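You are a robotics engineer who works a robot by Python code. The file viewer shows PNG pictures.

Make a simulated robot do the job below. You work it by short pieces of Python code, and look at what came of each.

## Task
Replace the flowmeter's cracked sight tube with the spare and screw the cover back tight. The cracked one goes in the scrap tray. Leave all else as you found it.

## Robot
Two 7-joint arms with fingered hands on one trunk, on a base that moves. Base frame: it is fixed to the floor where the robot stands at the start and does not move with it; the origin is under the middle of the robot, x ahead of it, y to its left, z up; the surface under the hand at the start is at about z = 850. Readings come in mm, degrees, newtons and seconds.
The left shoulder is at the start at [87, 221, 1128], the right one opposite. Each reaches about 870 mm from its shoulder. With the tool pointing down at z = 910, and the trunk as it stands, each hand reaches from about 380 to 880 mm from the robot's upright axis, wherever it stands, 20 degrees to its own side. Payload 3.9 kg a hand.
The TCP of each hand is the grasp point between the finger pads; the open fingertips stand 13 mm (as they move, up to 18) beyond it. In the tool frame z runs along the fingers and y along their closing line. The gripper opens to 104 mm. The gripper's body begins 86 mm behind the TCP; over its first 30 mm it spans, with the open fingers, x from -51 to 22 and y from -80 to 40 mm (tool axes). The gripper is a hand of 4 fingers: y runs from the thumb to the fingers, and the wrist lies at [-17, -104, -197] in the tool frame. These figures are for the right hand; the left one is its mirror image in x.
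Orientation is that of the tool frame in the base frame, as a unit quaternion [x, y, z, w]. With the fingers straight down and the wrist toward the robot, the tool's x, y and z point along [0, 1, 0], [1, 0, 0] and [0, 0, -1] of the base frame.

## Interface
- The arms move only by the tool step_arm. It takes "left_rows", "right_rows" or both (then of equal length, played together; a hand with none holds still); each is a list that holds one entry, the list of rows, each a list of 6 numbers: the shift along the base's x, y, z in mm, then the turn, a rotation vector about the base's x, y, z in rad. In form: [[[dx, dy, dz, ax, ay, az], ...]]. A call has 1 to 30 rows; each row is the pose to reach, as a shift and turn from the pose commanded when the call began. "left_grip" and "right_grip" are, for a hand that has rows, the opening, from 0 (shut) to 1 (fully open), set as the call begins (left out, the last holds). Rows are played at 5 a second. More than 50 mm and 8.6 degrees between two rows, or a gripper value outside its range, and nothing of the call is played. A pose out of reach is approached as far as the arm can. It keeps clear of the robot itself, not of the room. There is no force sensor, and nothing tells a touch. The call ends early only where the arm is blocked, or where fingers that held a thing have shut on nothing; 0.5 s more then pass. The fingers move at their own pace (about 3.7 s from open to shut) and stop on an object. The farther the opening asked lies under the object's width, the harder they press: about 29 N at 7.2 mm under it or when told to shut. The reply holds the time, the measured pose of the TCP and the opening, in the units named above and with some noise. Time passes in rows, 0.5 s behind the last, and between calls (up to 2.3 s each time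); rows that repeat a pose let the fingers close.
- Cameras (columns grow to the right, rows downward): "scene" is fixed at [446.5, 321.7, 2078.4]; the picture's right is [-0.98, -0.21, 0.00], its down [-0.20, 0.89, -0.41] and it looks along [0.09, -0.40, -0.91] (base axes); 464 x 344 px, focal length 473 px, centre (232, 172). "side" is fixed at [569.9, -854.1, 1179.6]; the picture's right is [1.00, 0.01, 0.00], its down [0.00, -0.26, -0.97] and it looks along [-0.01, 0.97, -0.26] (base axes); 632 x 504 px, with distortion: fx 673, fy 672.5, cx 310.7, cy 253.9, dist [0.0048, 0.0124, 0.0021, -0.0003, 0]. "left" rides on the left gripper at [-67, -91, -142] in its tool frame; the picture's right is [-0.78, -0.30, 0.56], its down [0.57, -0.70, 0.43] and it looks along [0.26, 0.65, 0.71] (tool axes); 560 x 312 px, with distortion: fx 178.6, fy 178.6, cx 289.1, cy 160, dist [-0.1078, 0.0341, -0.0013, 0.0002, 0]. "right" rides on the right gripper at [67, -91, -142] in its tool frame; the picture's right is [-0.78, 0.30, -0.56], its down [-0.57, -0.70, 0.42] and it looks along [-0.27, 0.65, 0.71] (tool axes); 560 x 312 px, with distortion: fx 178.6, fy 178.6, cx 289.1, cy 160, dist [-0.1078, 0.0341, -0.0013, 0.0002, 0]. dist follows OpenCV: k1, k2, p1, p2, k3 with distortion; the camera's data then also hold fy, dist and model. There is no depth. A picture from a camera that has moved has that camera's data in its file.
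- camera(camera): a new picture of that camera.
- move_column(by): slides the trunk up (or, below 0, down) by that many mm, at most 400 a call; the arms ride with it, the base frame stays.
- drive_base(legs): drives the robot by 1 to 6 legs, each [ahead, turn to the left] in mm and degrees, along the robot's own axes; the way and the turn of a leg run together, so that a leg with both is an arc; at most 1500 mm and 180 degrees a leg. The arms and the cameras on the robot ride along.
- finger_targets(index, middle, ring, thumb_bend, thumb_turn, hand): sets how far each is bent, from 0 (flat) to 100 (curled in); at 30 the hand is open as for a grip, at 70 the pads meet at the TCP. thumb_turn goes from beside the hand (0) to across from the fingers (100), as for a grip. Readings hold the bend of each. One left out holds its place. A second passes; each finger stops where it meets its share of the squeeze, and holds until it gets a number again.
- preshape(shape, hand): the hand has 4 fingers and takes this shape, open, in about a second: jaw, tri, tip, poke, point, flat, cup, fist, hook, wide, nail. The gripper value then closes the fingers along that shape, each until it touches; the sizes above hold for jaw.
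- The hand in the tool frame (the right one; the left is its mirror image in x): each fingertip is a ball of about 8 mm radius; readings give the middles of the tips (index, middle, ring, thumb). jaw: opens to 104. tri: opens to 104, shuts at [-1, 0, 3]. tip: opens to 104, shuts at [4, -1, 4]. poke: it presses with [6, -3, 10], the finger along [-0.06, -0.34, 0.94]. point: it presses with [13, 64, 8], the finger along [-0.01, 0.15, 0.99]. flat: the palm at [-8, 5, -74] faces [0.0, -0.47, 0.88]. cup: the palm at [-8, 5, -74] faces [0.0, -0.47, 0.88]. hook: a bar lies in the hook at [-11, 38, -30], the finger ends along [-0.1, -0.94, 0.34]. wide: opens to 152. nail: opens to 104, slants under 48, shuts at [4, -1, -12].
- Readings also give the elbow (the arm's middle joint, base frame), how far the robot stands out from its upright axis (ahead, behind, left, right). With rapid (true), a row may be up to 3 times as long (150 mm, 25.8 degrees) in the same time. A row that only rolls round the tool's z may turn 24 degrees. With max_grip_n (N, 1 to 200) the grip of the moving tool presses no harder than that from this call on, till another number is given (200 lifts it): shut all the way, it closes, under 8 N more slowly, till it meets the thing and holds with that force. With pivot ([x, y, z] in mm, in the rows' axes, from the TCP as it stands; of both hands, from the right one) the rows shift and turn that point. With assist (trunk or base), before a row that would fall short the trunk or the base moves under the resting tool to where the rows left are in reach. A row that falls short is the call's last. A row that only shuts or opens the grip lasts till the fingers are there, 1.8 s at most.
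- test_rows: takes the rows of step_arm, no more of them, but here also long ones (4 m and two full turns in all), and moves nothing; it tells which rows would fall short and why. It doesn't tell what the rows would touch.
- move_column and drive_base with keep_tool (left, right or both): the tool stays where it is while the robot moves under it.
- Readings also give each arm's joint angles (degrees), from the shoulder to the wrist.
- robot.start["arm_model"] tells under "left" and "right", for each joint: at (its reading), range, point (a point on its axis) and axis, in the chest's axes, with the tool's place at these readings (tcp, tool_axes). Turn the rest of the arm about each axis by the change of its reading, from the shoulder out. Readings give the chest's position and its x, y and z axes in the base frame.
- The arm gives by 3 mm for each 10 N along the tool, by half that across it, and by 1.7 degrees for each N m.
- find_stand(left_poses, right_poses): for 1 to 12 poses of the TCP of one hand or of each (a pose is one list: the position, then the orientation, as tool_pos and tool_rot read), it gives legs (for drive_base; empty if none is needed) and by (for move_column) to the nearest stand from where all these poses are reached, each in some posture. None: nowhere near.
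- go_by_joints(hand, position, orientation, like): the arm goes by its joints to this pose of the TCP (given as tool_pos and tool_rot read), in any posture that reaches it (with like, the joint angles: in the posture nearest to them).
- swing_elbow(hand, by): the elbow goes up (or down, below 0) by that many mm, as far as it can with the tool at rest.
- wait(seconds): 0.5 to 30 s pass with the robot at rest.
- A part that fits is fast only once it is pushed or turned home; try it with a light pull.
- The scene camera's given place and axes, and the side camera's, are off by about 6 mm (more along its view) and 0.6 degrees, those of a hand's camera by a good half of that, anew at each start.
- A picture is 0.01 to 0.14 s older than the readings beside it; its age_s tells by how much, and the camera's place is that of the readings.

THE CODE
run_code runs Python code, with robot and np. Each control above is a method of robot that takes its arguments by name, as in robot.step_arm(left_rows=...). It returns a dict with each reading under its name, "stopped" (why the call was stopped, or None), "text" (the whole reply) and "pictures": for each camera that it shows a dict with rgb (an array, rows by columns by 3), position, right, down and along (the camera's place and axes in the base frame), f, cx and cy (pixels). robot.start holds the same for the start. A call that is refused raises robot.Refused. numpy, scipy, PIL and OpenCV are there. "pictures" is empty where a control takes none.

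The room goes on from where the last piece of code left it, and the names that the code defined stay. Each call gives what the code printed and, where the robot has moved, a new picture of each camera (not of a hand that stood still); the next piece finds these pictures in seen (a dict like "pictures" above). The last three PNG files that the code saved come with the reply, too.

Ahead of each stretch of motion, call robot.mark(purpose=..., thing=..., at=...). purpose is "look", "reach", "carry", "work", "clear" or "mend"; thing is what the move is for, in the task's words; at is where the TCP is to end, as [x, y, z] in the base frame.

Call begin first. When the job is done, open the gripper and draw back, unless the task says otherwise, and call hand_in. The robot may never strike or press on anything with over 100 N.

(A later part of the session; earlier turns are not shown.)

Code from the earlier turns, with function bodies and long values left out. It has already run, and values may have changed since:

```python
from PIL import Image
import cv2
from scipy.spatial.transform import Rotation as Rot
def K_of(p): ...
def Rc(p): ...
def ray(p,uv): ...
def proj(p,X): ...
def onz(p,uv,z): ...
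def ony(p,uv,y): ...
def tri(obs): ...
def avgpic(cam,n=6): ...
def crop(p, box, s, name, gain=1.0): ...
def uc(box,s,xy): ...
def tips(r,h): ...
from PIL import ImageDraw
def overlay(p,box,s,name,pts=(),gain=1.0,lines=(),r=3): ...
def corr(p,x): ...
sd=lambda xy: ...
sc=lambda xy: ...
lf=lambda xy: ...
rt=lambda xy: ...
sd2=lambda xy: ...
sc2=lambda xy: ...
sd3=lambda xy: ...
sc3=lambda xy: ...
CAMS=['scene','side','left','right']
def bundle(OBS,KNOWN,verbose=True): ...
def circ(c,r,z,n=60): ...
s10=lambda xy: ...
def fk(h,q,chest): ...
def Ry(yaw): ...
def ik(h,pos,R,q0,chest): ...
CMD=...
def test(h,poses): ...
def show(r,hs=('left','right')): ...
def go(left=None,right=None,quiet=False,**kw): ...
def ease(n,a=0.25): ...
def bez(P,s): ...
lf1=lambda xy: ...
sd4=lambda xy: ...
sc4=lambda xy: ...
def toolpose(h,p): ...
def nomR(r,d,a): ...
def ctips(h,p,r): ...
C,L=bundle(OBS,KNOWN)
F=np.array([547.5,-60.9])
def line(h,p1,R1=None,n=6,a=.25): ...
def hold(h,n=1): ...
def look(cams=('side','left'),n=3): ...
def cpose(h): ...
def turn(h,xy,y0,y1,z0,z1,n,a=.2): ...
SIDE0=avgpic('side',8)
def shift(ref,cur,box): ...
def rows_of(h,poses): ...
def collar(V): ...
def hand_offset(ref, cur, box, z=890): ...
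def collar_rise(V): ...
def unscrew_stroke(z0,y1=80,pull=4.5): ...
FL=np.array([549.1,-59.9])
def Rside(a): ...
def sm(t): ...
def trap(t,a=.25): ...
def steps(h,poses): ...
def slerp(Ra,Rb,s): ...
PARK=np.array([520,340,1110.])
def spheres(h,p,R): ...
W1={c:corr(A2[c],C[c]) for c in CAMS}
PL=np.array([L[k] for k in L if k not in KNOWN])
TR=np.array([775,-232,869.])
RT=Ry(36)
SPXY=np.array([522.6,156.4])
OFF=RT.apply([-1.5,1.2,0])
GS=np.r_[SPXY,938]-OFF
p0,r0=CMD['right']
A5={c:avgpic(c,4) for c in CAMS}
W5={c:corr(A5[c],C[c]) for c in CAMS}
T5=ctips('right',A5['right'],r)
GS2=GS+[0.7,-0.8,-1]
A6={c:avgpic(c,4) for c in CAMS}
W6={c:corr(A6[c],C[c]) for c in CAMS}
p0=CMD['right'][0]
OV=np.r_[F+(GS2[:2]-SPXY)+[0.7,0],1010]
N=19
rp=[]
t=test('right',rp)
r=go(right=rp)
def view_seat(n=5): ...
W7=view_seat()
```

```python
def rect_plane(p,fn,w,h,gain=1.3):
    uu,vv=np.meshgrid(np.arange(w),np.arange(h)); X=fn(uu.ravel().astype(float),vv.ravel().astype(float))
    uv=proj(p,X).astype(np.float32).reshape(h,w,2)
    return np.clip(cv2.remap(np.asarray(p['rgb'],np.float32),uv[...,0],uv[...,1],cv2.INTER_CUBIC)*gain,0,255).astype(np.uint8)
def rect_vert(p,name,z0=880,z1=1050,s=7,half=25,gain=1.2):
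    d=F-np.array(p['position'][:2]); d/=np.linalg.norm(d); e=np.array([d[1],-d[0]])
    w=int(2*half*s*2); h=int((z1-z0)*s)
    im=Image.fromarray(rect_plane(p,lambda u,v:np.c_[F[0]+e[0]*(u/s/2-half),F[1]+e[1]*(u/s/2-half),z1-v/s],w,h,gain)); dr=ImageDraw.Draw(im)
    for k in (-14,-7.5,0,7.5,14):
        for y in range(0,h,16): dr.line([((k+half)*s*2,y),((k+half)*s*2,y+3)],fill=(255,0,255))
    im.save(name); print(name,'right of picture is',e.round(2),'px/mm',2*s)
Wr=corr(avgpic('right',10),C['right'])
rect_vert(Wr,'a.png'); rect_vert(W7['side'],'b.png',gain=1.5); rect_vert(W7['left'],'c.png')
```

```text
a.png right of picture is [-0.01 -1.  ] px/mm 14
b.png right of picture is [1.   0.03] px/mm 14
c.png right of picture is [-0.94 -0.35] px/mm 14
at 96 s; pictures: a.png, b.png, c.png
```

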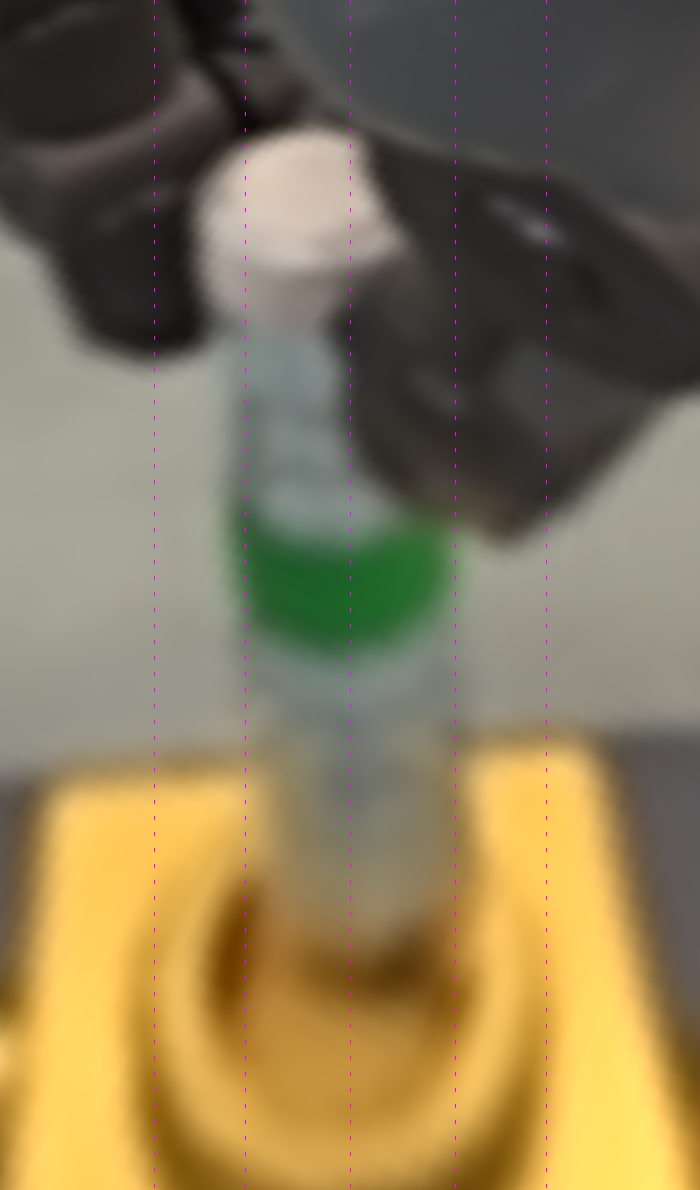

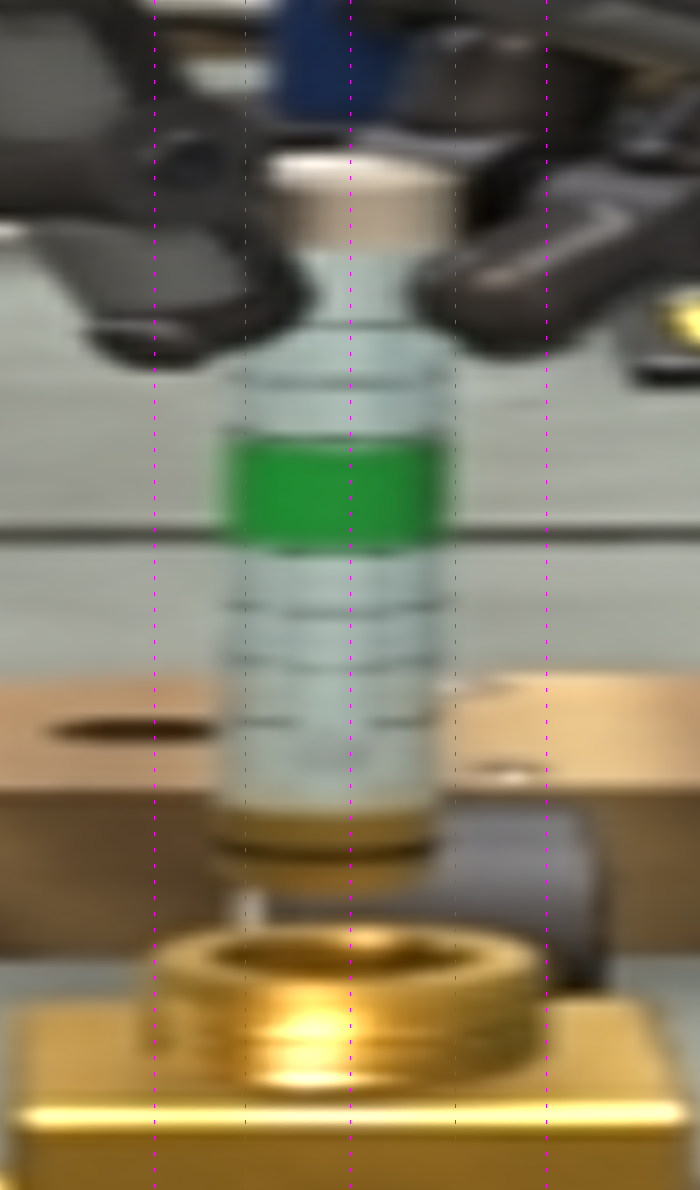

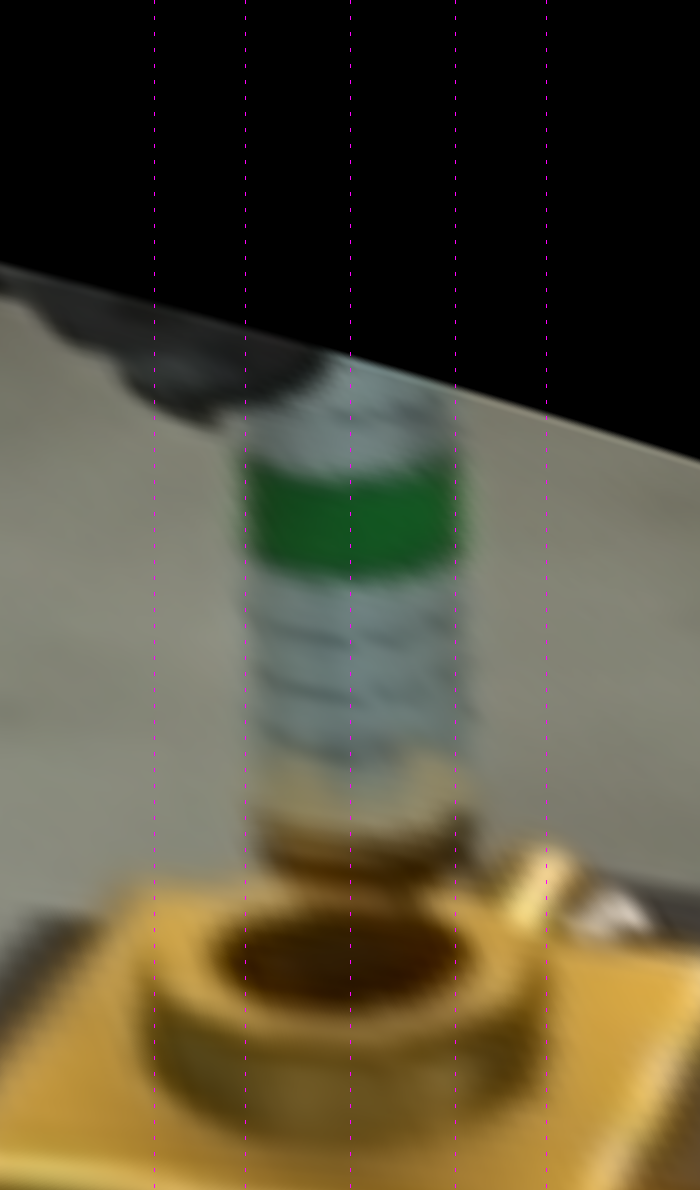

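```python
RT2=Rot.from_rotvec([0.036,-0.018,0])*RT
P1=CMD['right'][0]+[0,-1.4,-9]
robot.mark(purpose='carry',thing='spare sight tube',at=[P1[0],P1[1],985])
r=go(right=line('right',P1,RT2,n=3))
W8=view_seat(6)
rect_vert(W8['right'],'a.png'); rect_vert(W8['side'],'b.png',gain=1.5); rect_vert(W8['left'],'c.png')
```

```text
t 96.6 stopped None chest [1.2000e+00 1.1000e+00 1.1205e+03]
right pos [ 547.6  -62.5 1002.9] err [0.6 0.1 1.9] rot err [-0.17 -0.06 -0.  ] open 2.9 bend [66.0, 70.0, 100.0, 68.0, 100.0]
  tips [[7.9, 11.6, 5.3], [-10.2, 7.7, 4.1], [-30.0, -4.6, -64.2], [-1.3, -11.6, 3.1]] q [44.0, 39.0, -26.0, 123.0, 53.0, -92.0, 27.0] elbow [ 295. -366.  983.]
a.png right of picture is [ 0.05 -1.  ] px/mm 14
b.png right of picture is [1.   0.03] px/mm 14
c.png right of picture is [-0.94 -0.35] px/mm 14
at 97 s; pictures: scene, right, side, a.png, b.png, c.png
```

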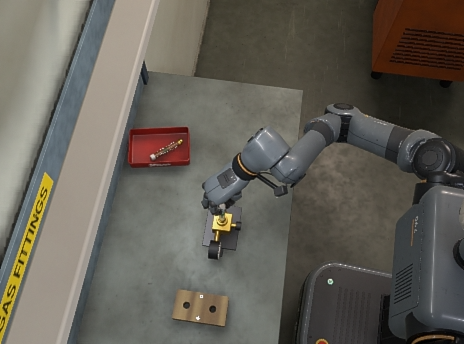

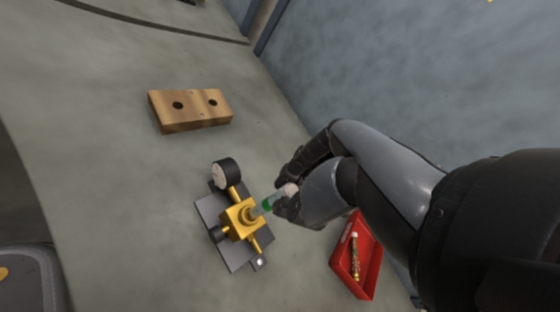

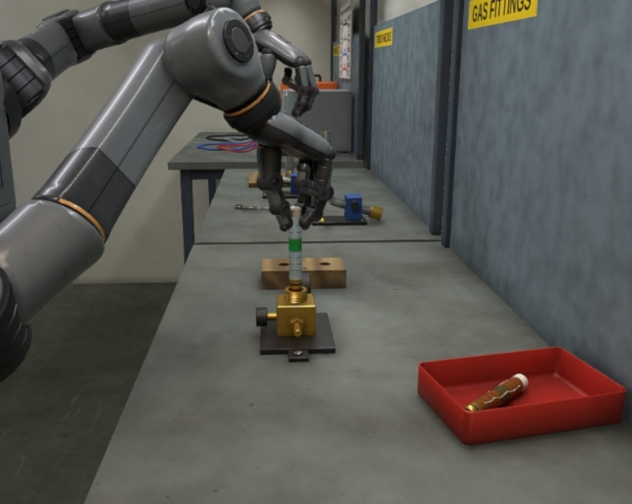

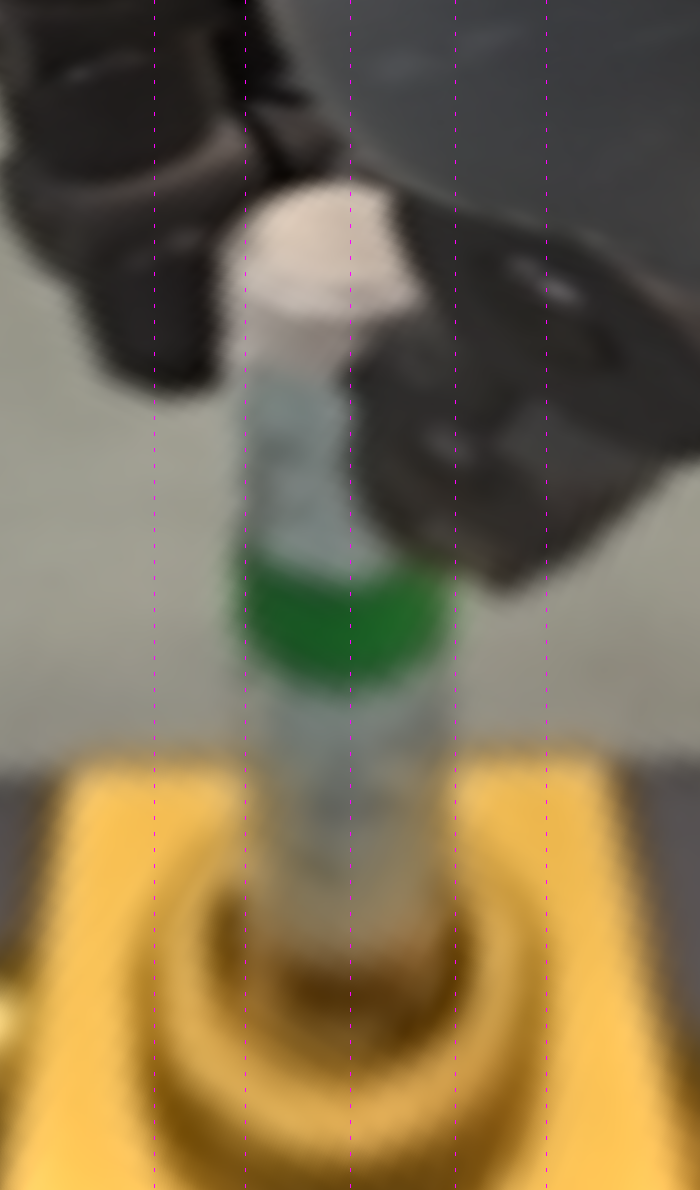

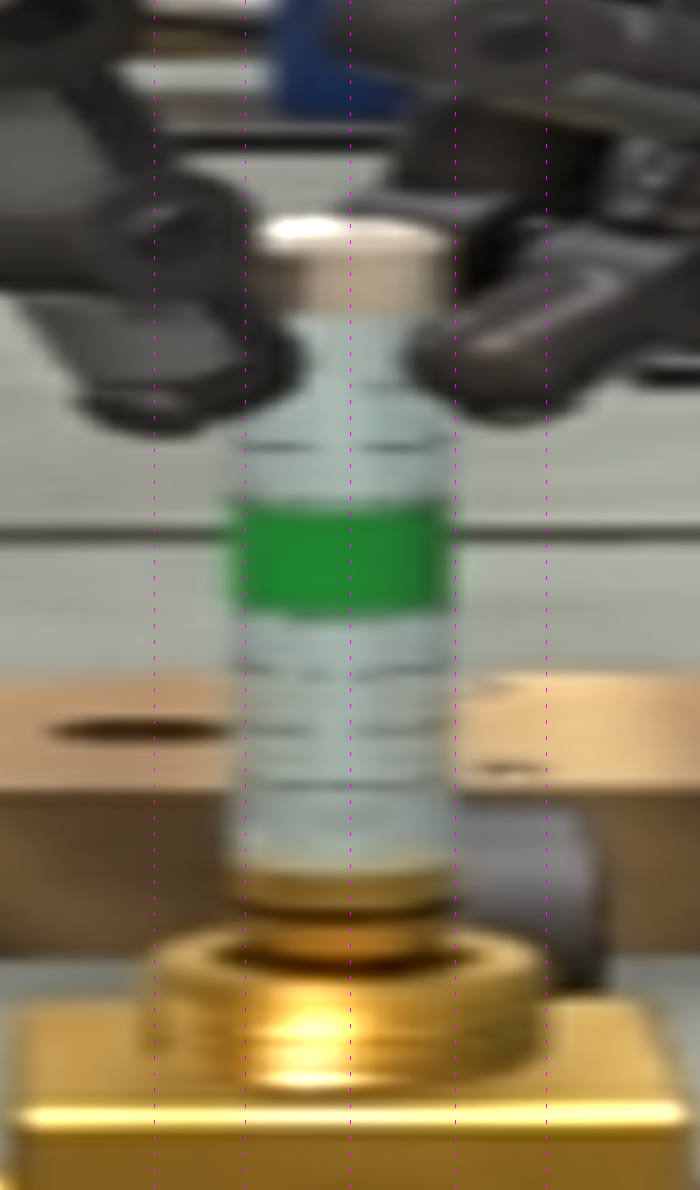

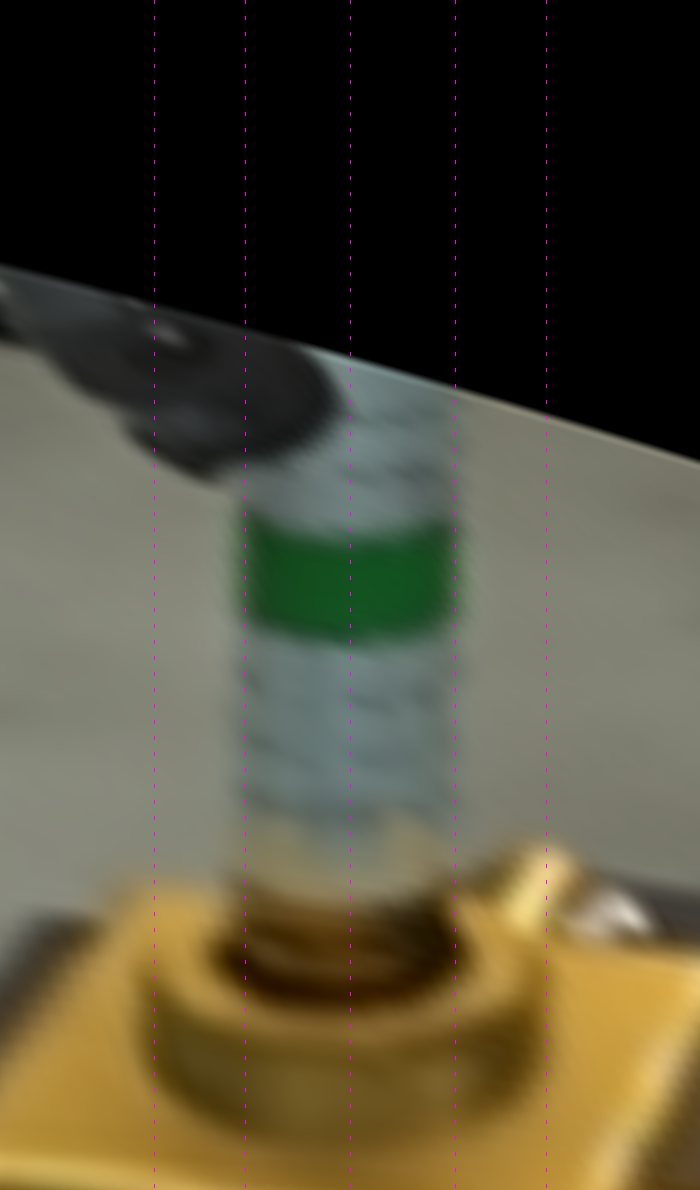

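```python
P2=P1+[0.2,0,-18.5]
robot.mark(purpose='work',thing='spare sight tube',at=P2.round(1).tolist())
r=go(right=line('right',P2,n=7))
cpose('right')
W9=view_seat(6)
rect_vert(W9['right'],'a.png'); rect_vert(W9['side'],'b.png',gain=1.5); rect_vert(W1['side'],'c.png',gain=1.5)
```

```text
t 98.3 stopped None chest [6.0000e-01 1.1000e+00 1.1206e+03]
right pos [546.1 -61.6 986.8] err [-1.1  1.   4.3] rot err [-0.07 -0.37 -0.01] open 2.9 bend [66.0, 70.0, 100.0, 68.0, 100.0]
  tips [[7.9, 11.6, 5.3], [-10.2, 7.7, 4.1], [-30.0, -4.6, -64.2], [-1.3, -11.6, 3.1]] q [42.0, 39.0, -28.0, 124.0, 51.0, -90.0, 27.0] elbow [ 286. -369.  975.]
right campose [546.8 -60.7 986.1] -cmd [-0.4  1.9  3.6] [-0.12 -0.32 -0.07]
a.png right of picture is [ 0.04 -1.  ] px/mm 14
b.png right of picture is [1.   0.03] px/mm 14
c.png right of picture is [1.   0.03] px/mm 14
at 98 s; pictures: scene, right, side, a.png, b.png, c.png
```

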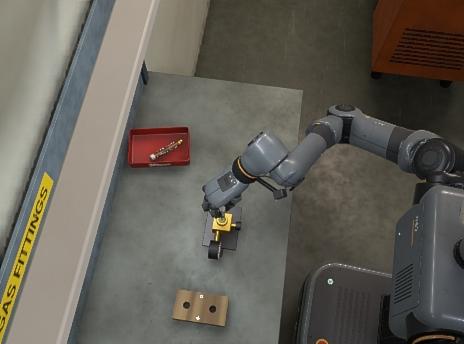

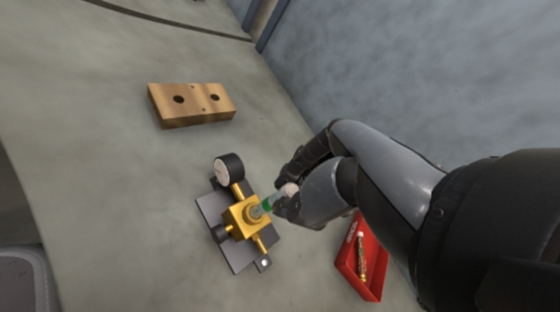

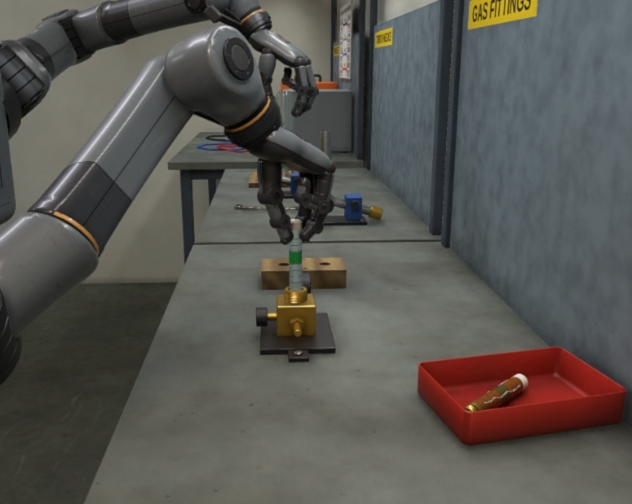

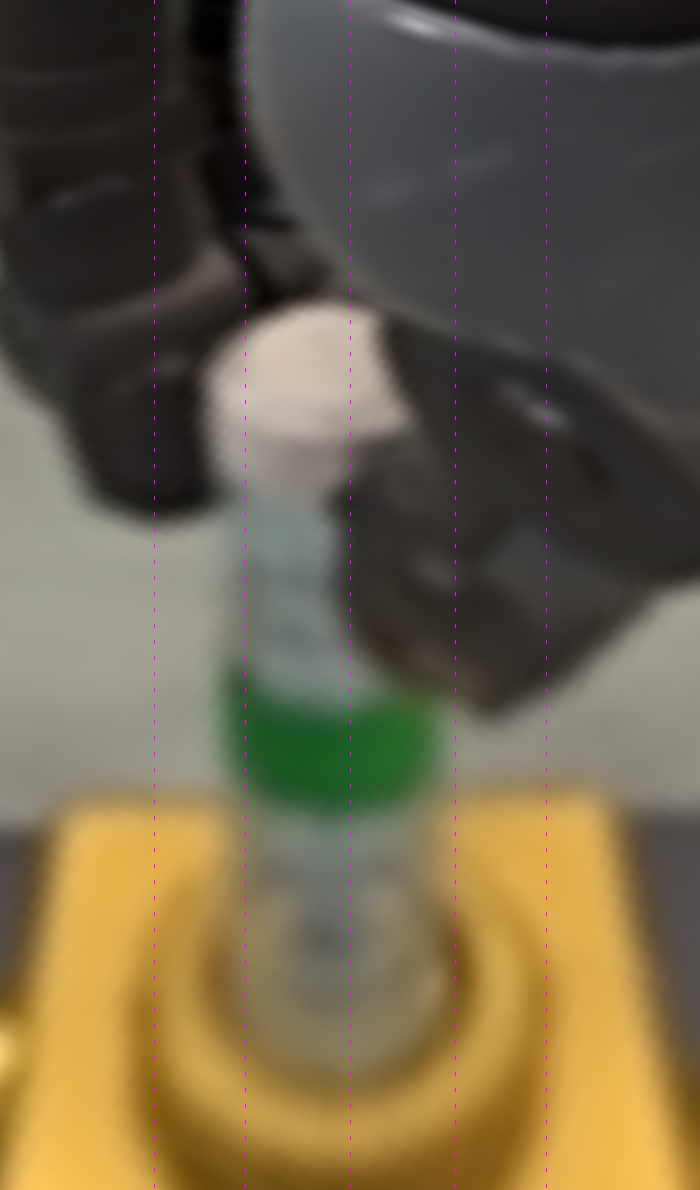

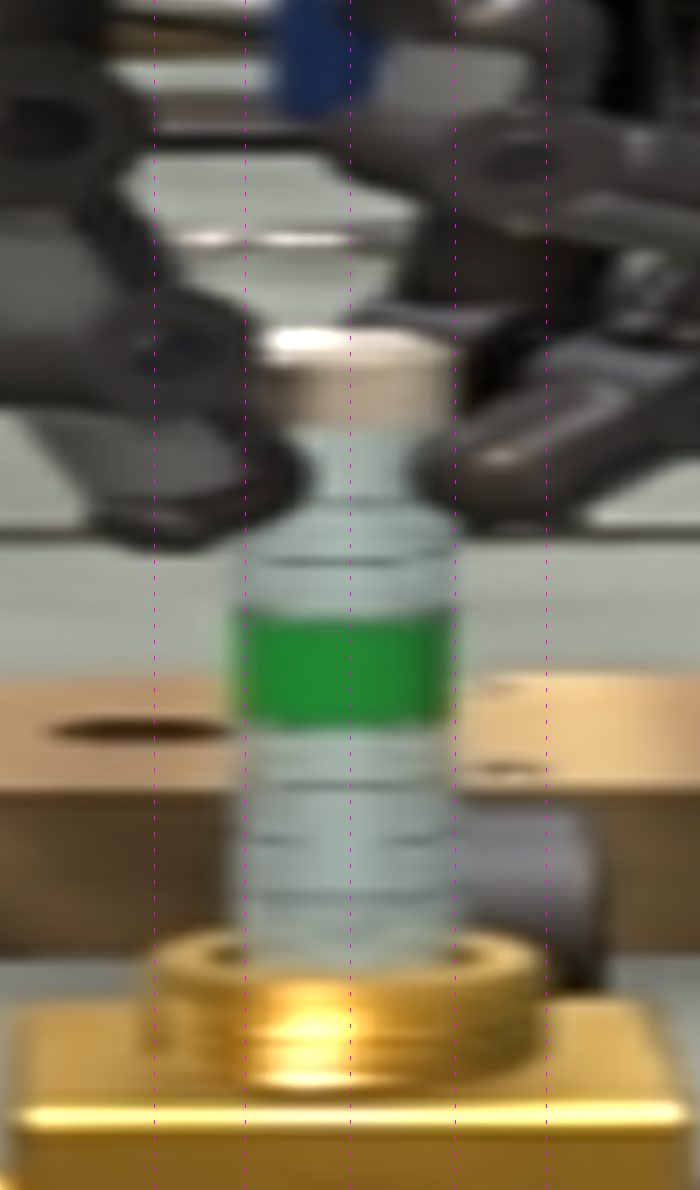

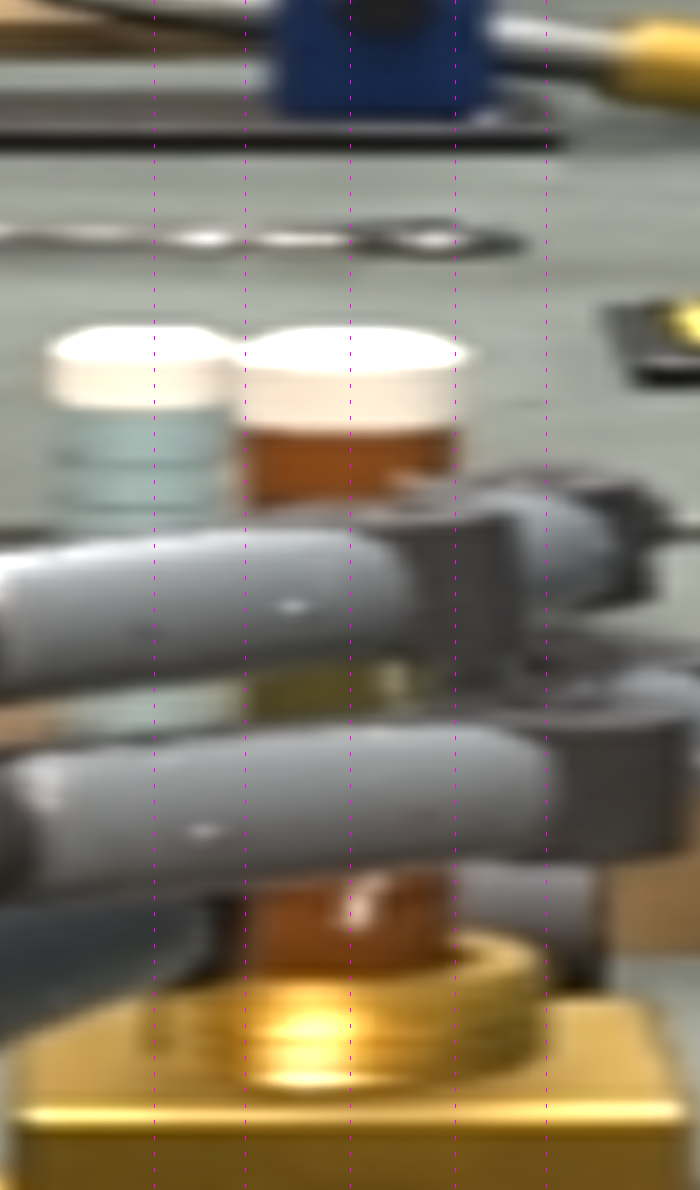

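```python
BOXT=(288,246,304,268)
robot.mark(purpose='work',thing='spare sight tube',at=(P2+[0,-.6,-2.5]).round(1).tolist())
r=go(right=line('right',P2+[0,-.6,-2.5],n=2))
Wa=look(('side','right'),5); print('pressed',shift(W9['side'],Wa['side'],BOXT),shift(W9['right'],Wa['right'],(262,183,298,211)))
r=go(right=line('right',P2+[0,-.6,3.6],n=3))
Wb=look(('side','right'),5); print('pulled',shift(W9['side'],Wb['side'],BOXT),shift(W9['right'],Wb['right'],(262,183,298,211)))
rect_vert(Wa['side'],'a.png',gain=1.5); rect_vert(Wb['side'],'b.png',gain=1.5)
```

```text
t 99.0 stopped None chest [-9.0000e-01  5.0000e-01  1.1208e+03]
right pos [548.3 -61.7 984.9] err [1.1 1.5 4.9] rot err [-0.13 -0.47  0.09] open 2.9 bend [66.0, 70.0, 100.0, 68.0, 100.0]
  tips [[7.9, 11.6, 5.3], [-10.2, 7.7, 4.1], [-30.0, -4.6, -64.2], [-1.3, -11.6, 3.1]] q [42.0, 39.0, -28.0, 124.0, 51.0, -89.0, 26.0] elbow [ 285. -369.  974.]
pressed (array([0.02, 0.01, 1.  ]), 2.2) (array([-0.  , -0.13,  0.96]), 5.0)
t 99.7 stopped None chest [-3.00e-01  9.00e-01  1.12e+03]
right pos [546.3 -63.2 987. ] err [-0.9 -0.   0.9] rot err [-0.07 -0.11 -0.  ] open 2.9 bend [66.0, 70.0, 100.0, 68.0, 100.0]
  tips [[7.9, 11.6, 5.3], [-10.2, 7.7, 4.1], [-30.0, -4.6, -64.2], [-1.3, -11.6, 3.1]] q [42.0, 39.0, -27.0, 123.0, 51.0, -90.0, 27.0] elbow [ 286. -370.  976.]
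pulled (array([0.17, 0.09, 1.  ]), 2.8) (array([-0.18,  0.06,  1.01]), 5.9)
a.png right of picture is [1.   0.03] px/mm 14
b.png right of picture is [1.   0.03] px/mm 14
at 100 s; pictures: scene, side, a.png, b.png
```

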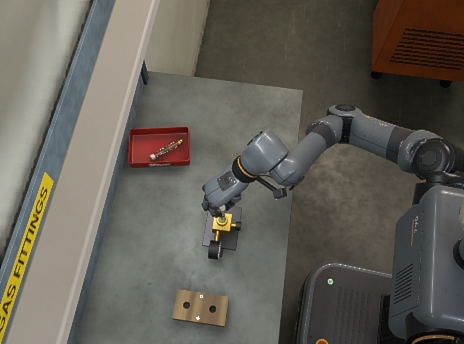

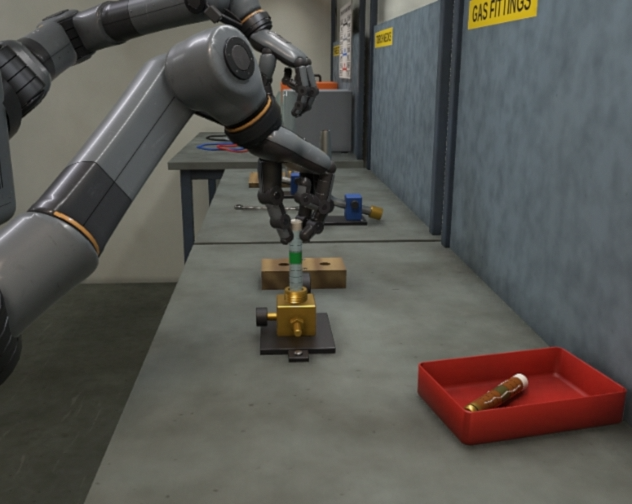

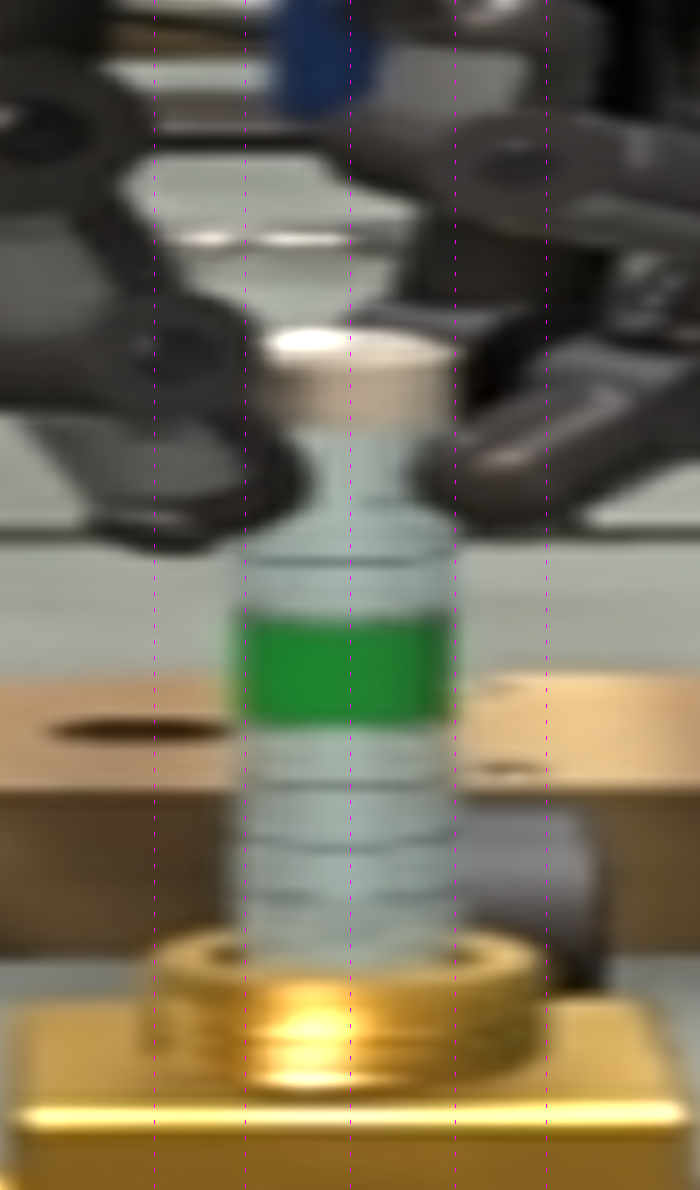

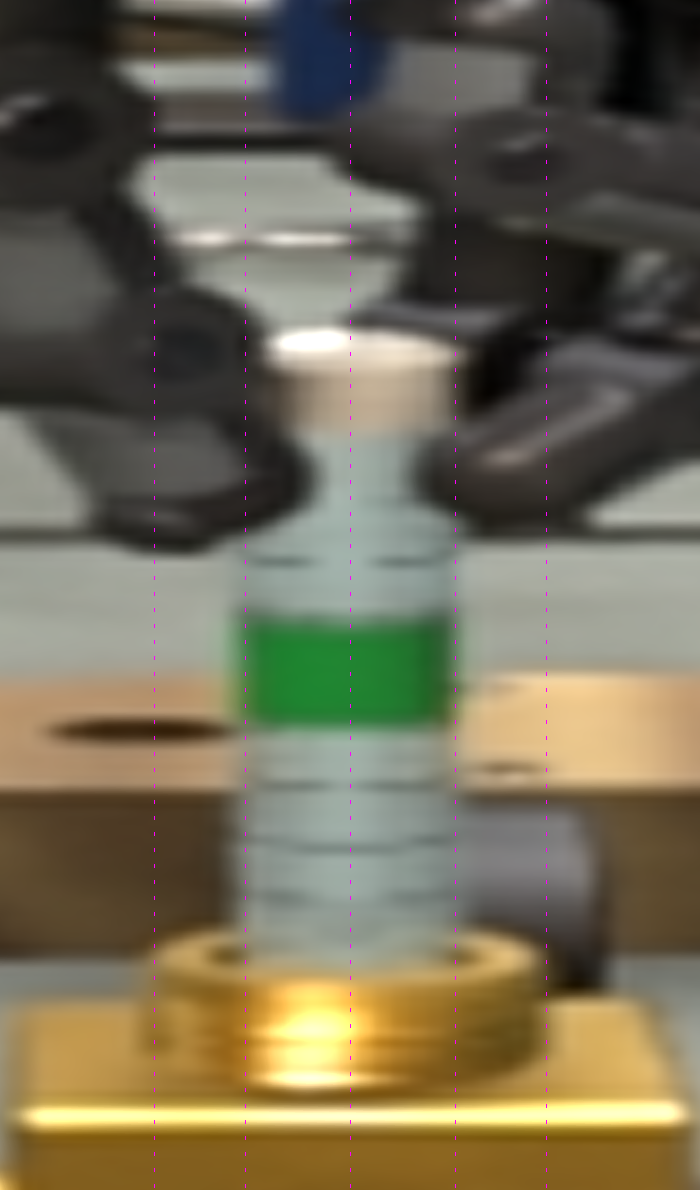

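```python
REST=np.array([455,-340,1045.])
N=24
p0,r0=CMD['right']
rp=[(bez([p0,p0+[0,0,70],p0+[0,0,75],[520,-160,1055],REST],trap(i/16,.25)),slerp(r0,Ry(20),trap((i-4)/12))) for i in range(1,N+1)]
lp=[]
for i in range(1,N+1):
    s=trap((i-5)/17,.3)
    lp.append((np.r_[PARK[:2]+(FL-PARK[:2])*s,1110-20*trap((i-17)/7,.4)],Ry(-15+95*trap((i-5)/18,.25))))
print(steps('left',lp),steps('right',rp),[p.round().tolist() for p,_ in rp[:7]])
mins=[]
for (pl,Rl),(pr,Rr) in zip(lp,rp):
    A,ra=spheres('left',pl,Rl); B,rb=spheres('right',pr,Rr); mins.append((np.linalg.norm(A[:,None]-B[None],axis=2)-ra[:,None]-rb[None]).min().round())
print(min(mins))
t=robot.test_rows(left_rows=rows_of('left',lp),right_rows=rows_of('right',rp)); print(t['text']); assert t['text'].startswith('every')
robot.mark(purpose='clear',thing='spare sight tube',at=REST.tolist())
go(right=hold('right'),right_grip=0.34)
Wc=look(('side',),4); print('released',shift(W9['side'],Wc['side'],BOXT))
robot.mark(purpose='carry',thing="flowmeter's cover",at=[FL[0],FL[1],985])
r=go(left=lp,right=rp,right_grip=1.0)
cpose('left')
X1=look(('side','left','right'),5)
print('tube',shift(W9['side'],X1['side'],BOXT))
rect_vert(X1['side'],'a.png',z0=890,z1=1130,s=5,half=35,gain=1.6); rect_vert(X1['right'],'b.png',z0=890,z1=1130,s=5,half=35,gain=1.4); crop(X1['left'],(230,130,400,270),6,'c.png',1.6)
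```

```text
(np.float64(33.7), np.float64(7.0)) (np.float64(45.4), np.float64(1.8)) [[547.0, -63.0, 989.0], [547.0, -63.0, 997.0], [547.0, -64.0, 1009.0], [547.0, -65.0, 1023.0], [546.0, -69.0, 1035.0], [543.0, -76.0, 1044.0], [540.0, -88.0, 1049.0]]
150.0
every row is in reach
left fingertips at the last pose, as now bent (base frame): [[561.0, -42.0, 1084.0], [541.0, -39.0, 1084.0], [518.0, -59.0, 1153.0], [544.0, -83.0, 1085.0]]
right fingertips at the last pose, as now bent (base frame): [[463.0, -328.0, 1041.0], [466.0, -347.0, 1042.0], [460.0, -370.0, 1110.0], [444.0, -345.0, 1043.0]]
t 101.2 stopped None chest [-3.0000e-01  9.0000e-01  1.1201e+03]
right pos [548.3 -63.3 987.3] err [ 1.1 -0.1  1.2] rot err [-0.23 -0.16 -0.01] open 35.5 bend [56.0, 56.0, 95.0, 57.0, 100.0]
  tips [[8.0, 25.8, 4.3], [-11.9, 26.1, 4.2], [-30.0, -7.1, -54.0], [-0.4, -26.6, 2.8]] q [42.0, 39.0, -27.0, 123.0, 51.0, -90.0, 26.0] elbow [ 286. -369.  977.]
released (array([0.44, 0.03, 1.  ]), 2.9)
t 106.4 stopped None chest [-2.0000e-01  5.0000e-01  1.1203e+03]
left pos [ 548.1  -60.5 1088.6] err [-1.  -0.6 -1.4] rot err [0.13 0.22 0.13] open 25.6 bend [61.0, 61.0, 100.0, 60.0, 100.0]
  tips [[-9.2, 19.9, 2.5], [11.6, 19.8, 4.2], [30.5, -3.7, -65.0], [-0.4, -22.0, 2.1]] q [134.0, 14.0, -108.0, 69.0, 124.0, -105.0, 144.0] elbow [ 296.  115. 1328.]
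right pos [ 455.8 -340.2 1046.5] err [ 0.8 -0.2  1.5] rot err [ 0.03 -0.16 -0.05] open 94.4 bend [31.0, 30.0, 95.0, 35.0, 98.0]
  tips [[12.4, 59.9, 2.8], [-11.2, 60.3, 3.7], [-30.0, -7.1, -54.0], [0.5, -60.0, 0.8]] q [8.0, 61.0, 26.0, 134.0, 77.0, -98.0, 15.0] elbow [ 127. -482.  995.]
left campose [ 547.7  -60.7 1088. ] -cmd [-1.4 -0.8 -2. ] [ 0.12  0.16 -0.03]
tube (array([0.43, 0.02, 0.98]), 4.3)
a.png right of picture is [1.   0.03] px/mm 10
b.png right of picture is [ 0.78 -0.63] px/mm 10
at 109 s; pictures: scene, right, left, side, a.png, b.png, c.png
```

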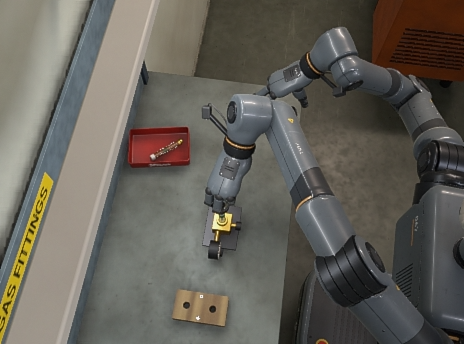

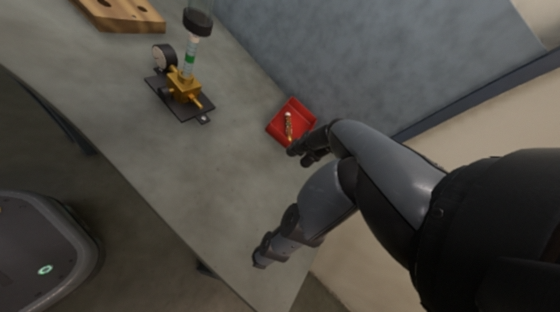

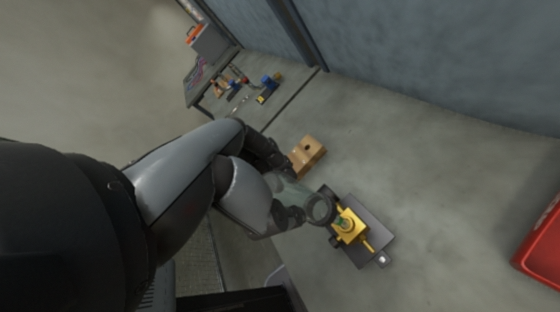

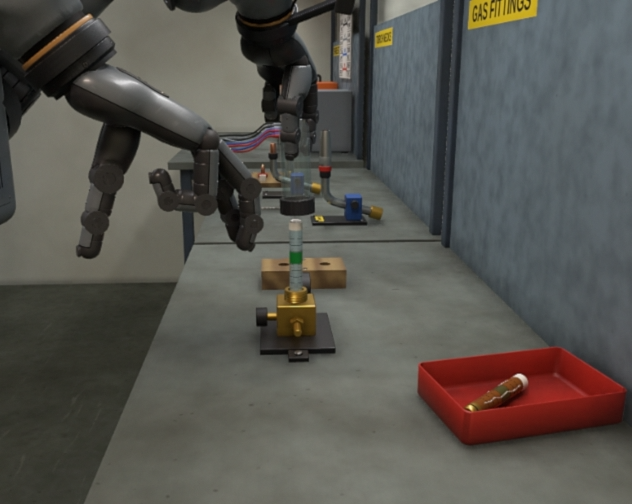

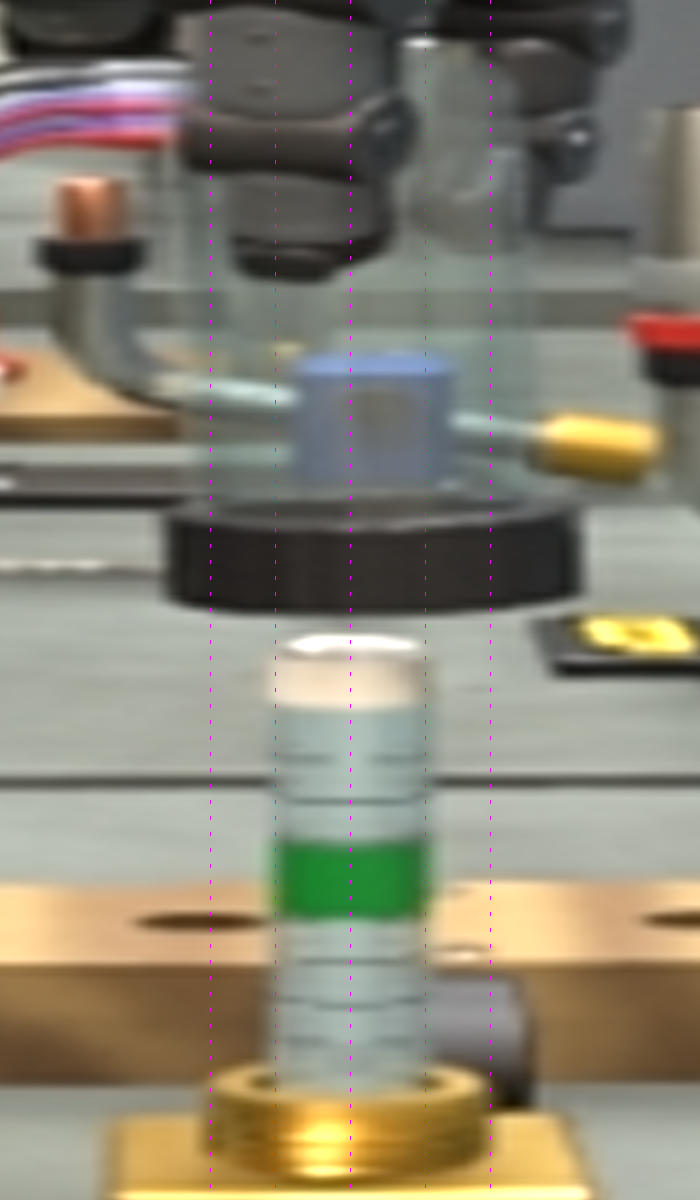

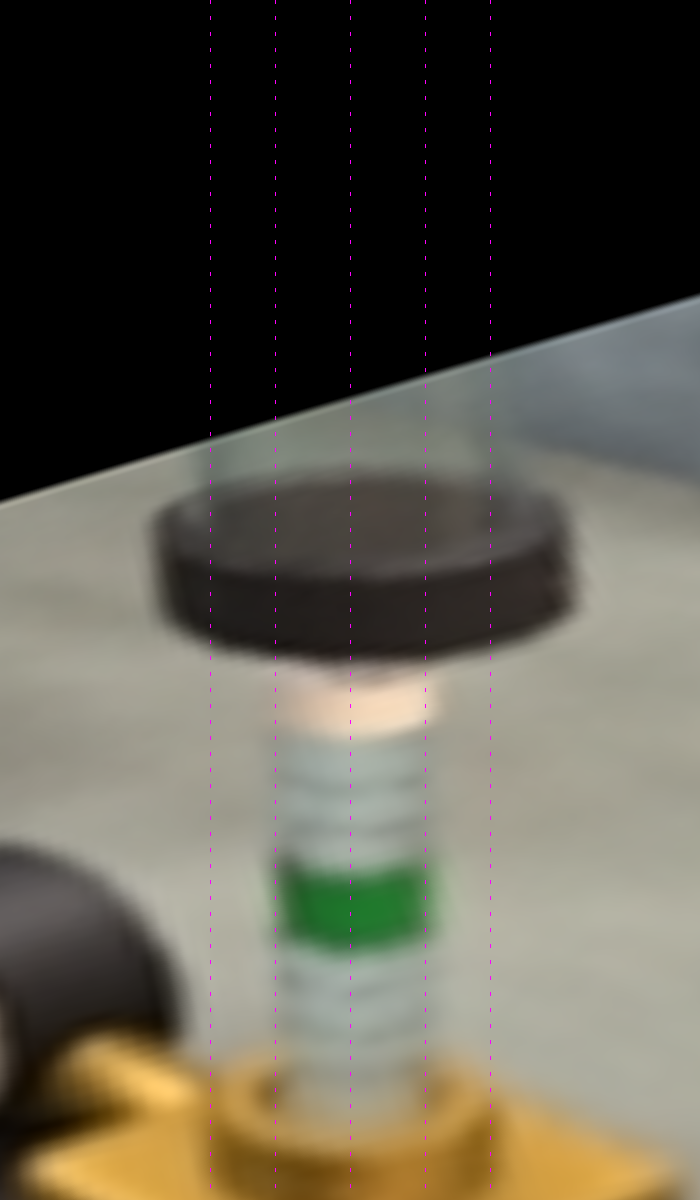

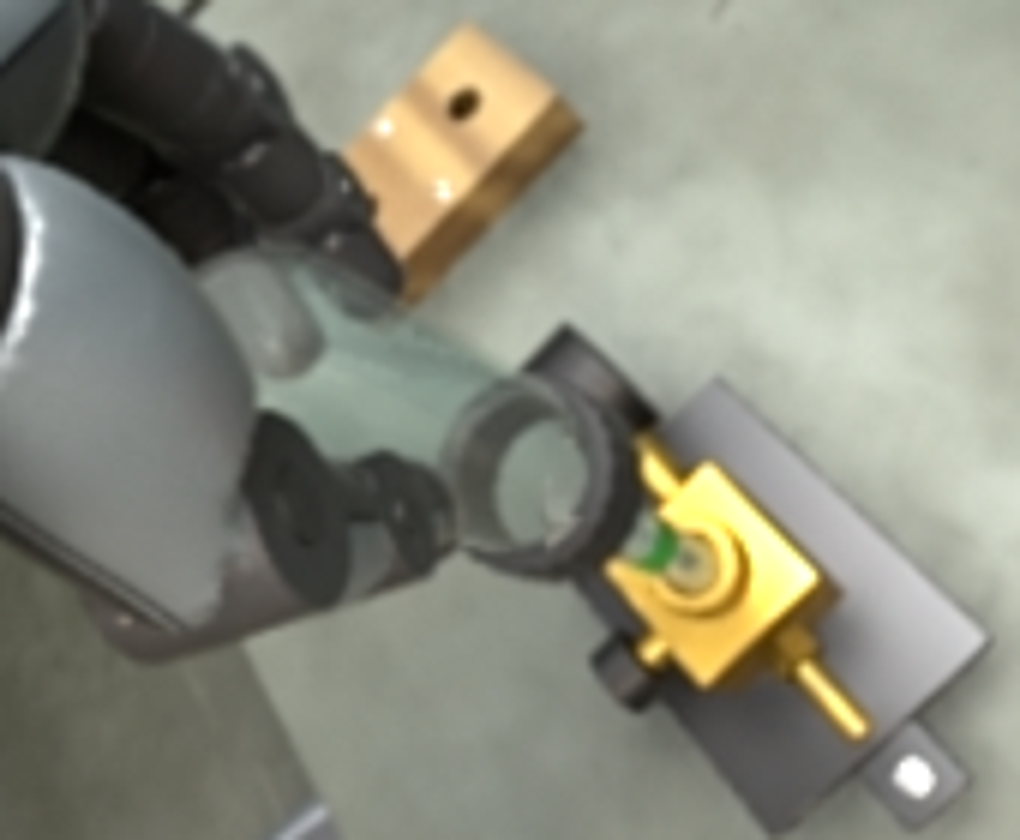

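```python
TILT=Rot.from_rotvec([-0.012,0.025,0])
FL2=FL+[-0.6,-0.3]
p0,r0=CMD['left']; N=10
lp=[(np.r_[p0[:2]+(FL2-p0[:2])*min(1,i/2),p0[2]+(996.5-p0[2])*trap(i/N,.35)],slerp(r0,TILT*Ry(80),min(1,i/2))) for i in range(1,N+1)]
t=test('left',lp); assert t['text'].startswith('every')
robot.mark(purpose='carry',thing="flowmeter's cover",at=[FL2[0],FL2[1],985])
r=go(left=lp)
cpose('left')
X2=look(('side','left','right'),6)
rect_vert(X2['side'],'a.png',z0=885,z1=1040,s=6,half=30,gain=1.7); rect_vert(X2['right'],'b.png',z0=885,z1=1040,s=6,half=30,gain=1.5); crop(X2['left'],(230,130,400,270),6,'c.png',1.6)
```

```text
every row is in reach
left fingertips at the last pose, as now bent (base frame): [[560.0, -42.0, 991.0], [540.0, -39.0, 991.0], [519.0, -58.0, 1061.0], [544.0, -82.0, 993.0]]
t 113.6 stopped None chest [-4.0000e-01  5.0000e-01  1.1197e+03]
left pos [548.8 -60.8 995.9] err [ 0.3 -0.6 -0.6] rot err [-0.01 -0.22  0.02] open 25.1 bend [60.0, 61.0, 100.0, 60.0, 100.0]
  tips [[-8.8, 21.5, 4.6], [11.6, 19.8, 4.2], [30.5, -3.7, -65.0], [-1.1, -21.9, 2.0]] q [128.0, 12.0, -111.0, 74.0, 123.0, -97.0, 149.0] elbow [ 315.  109. 1297.]
left campose [549.2 -61.7 996.1] -cmd [ 0.7 -1.5 -0.4] [ 0.07 -0.28  0.04]
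a.png right of picture is [1.   0.03] px/mm 12
b.png right of picture is [ 0.78 -0.63] px/mm 12
at 117 s; pictures: scene, left, side, a.png, b.png, c.png
```

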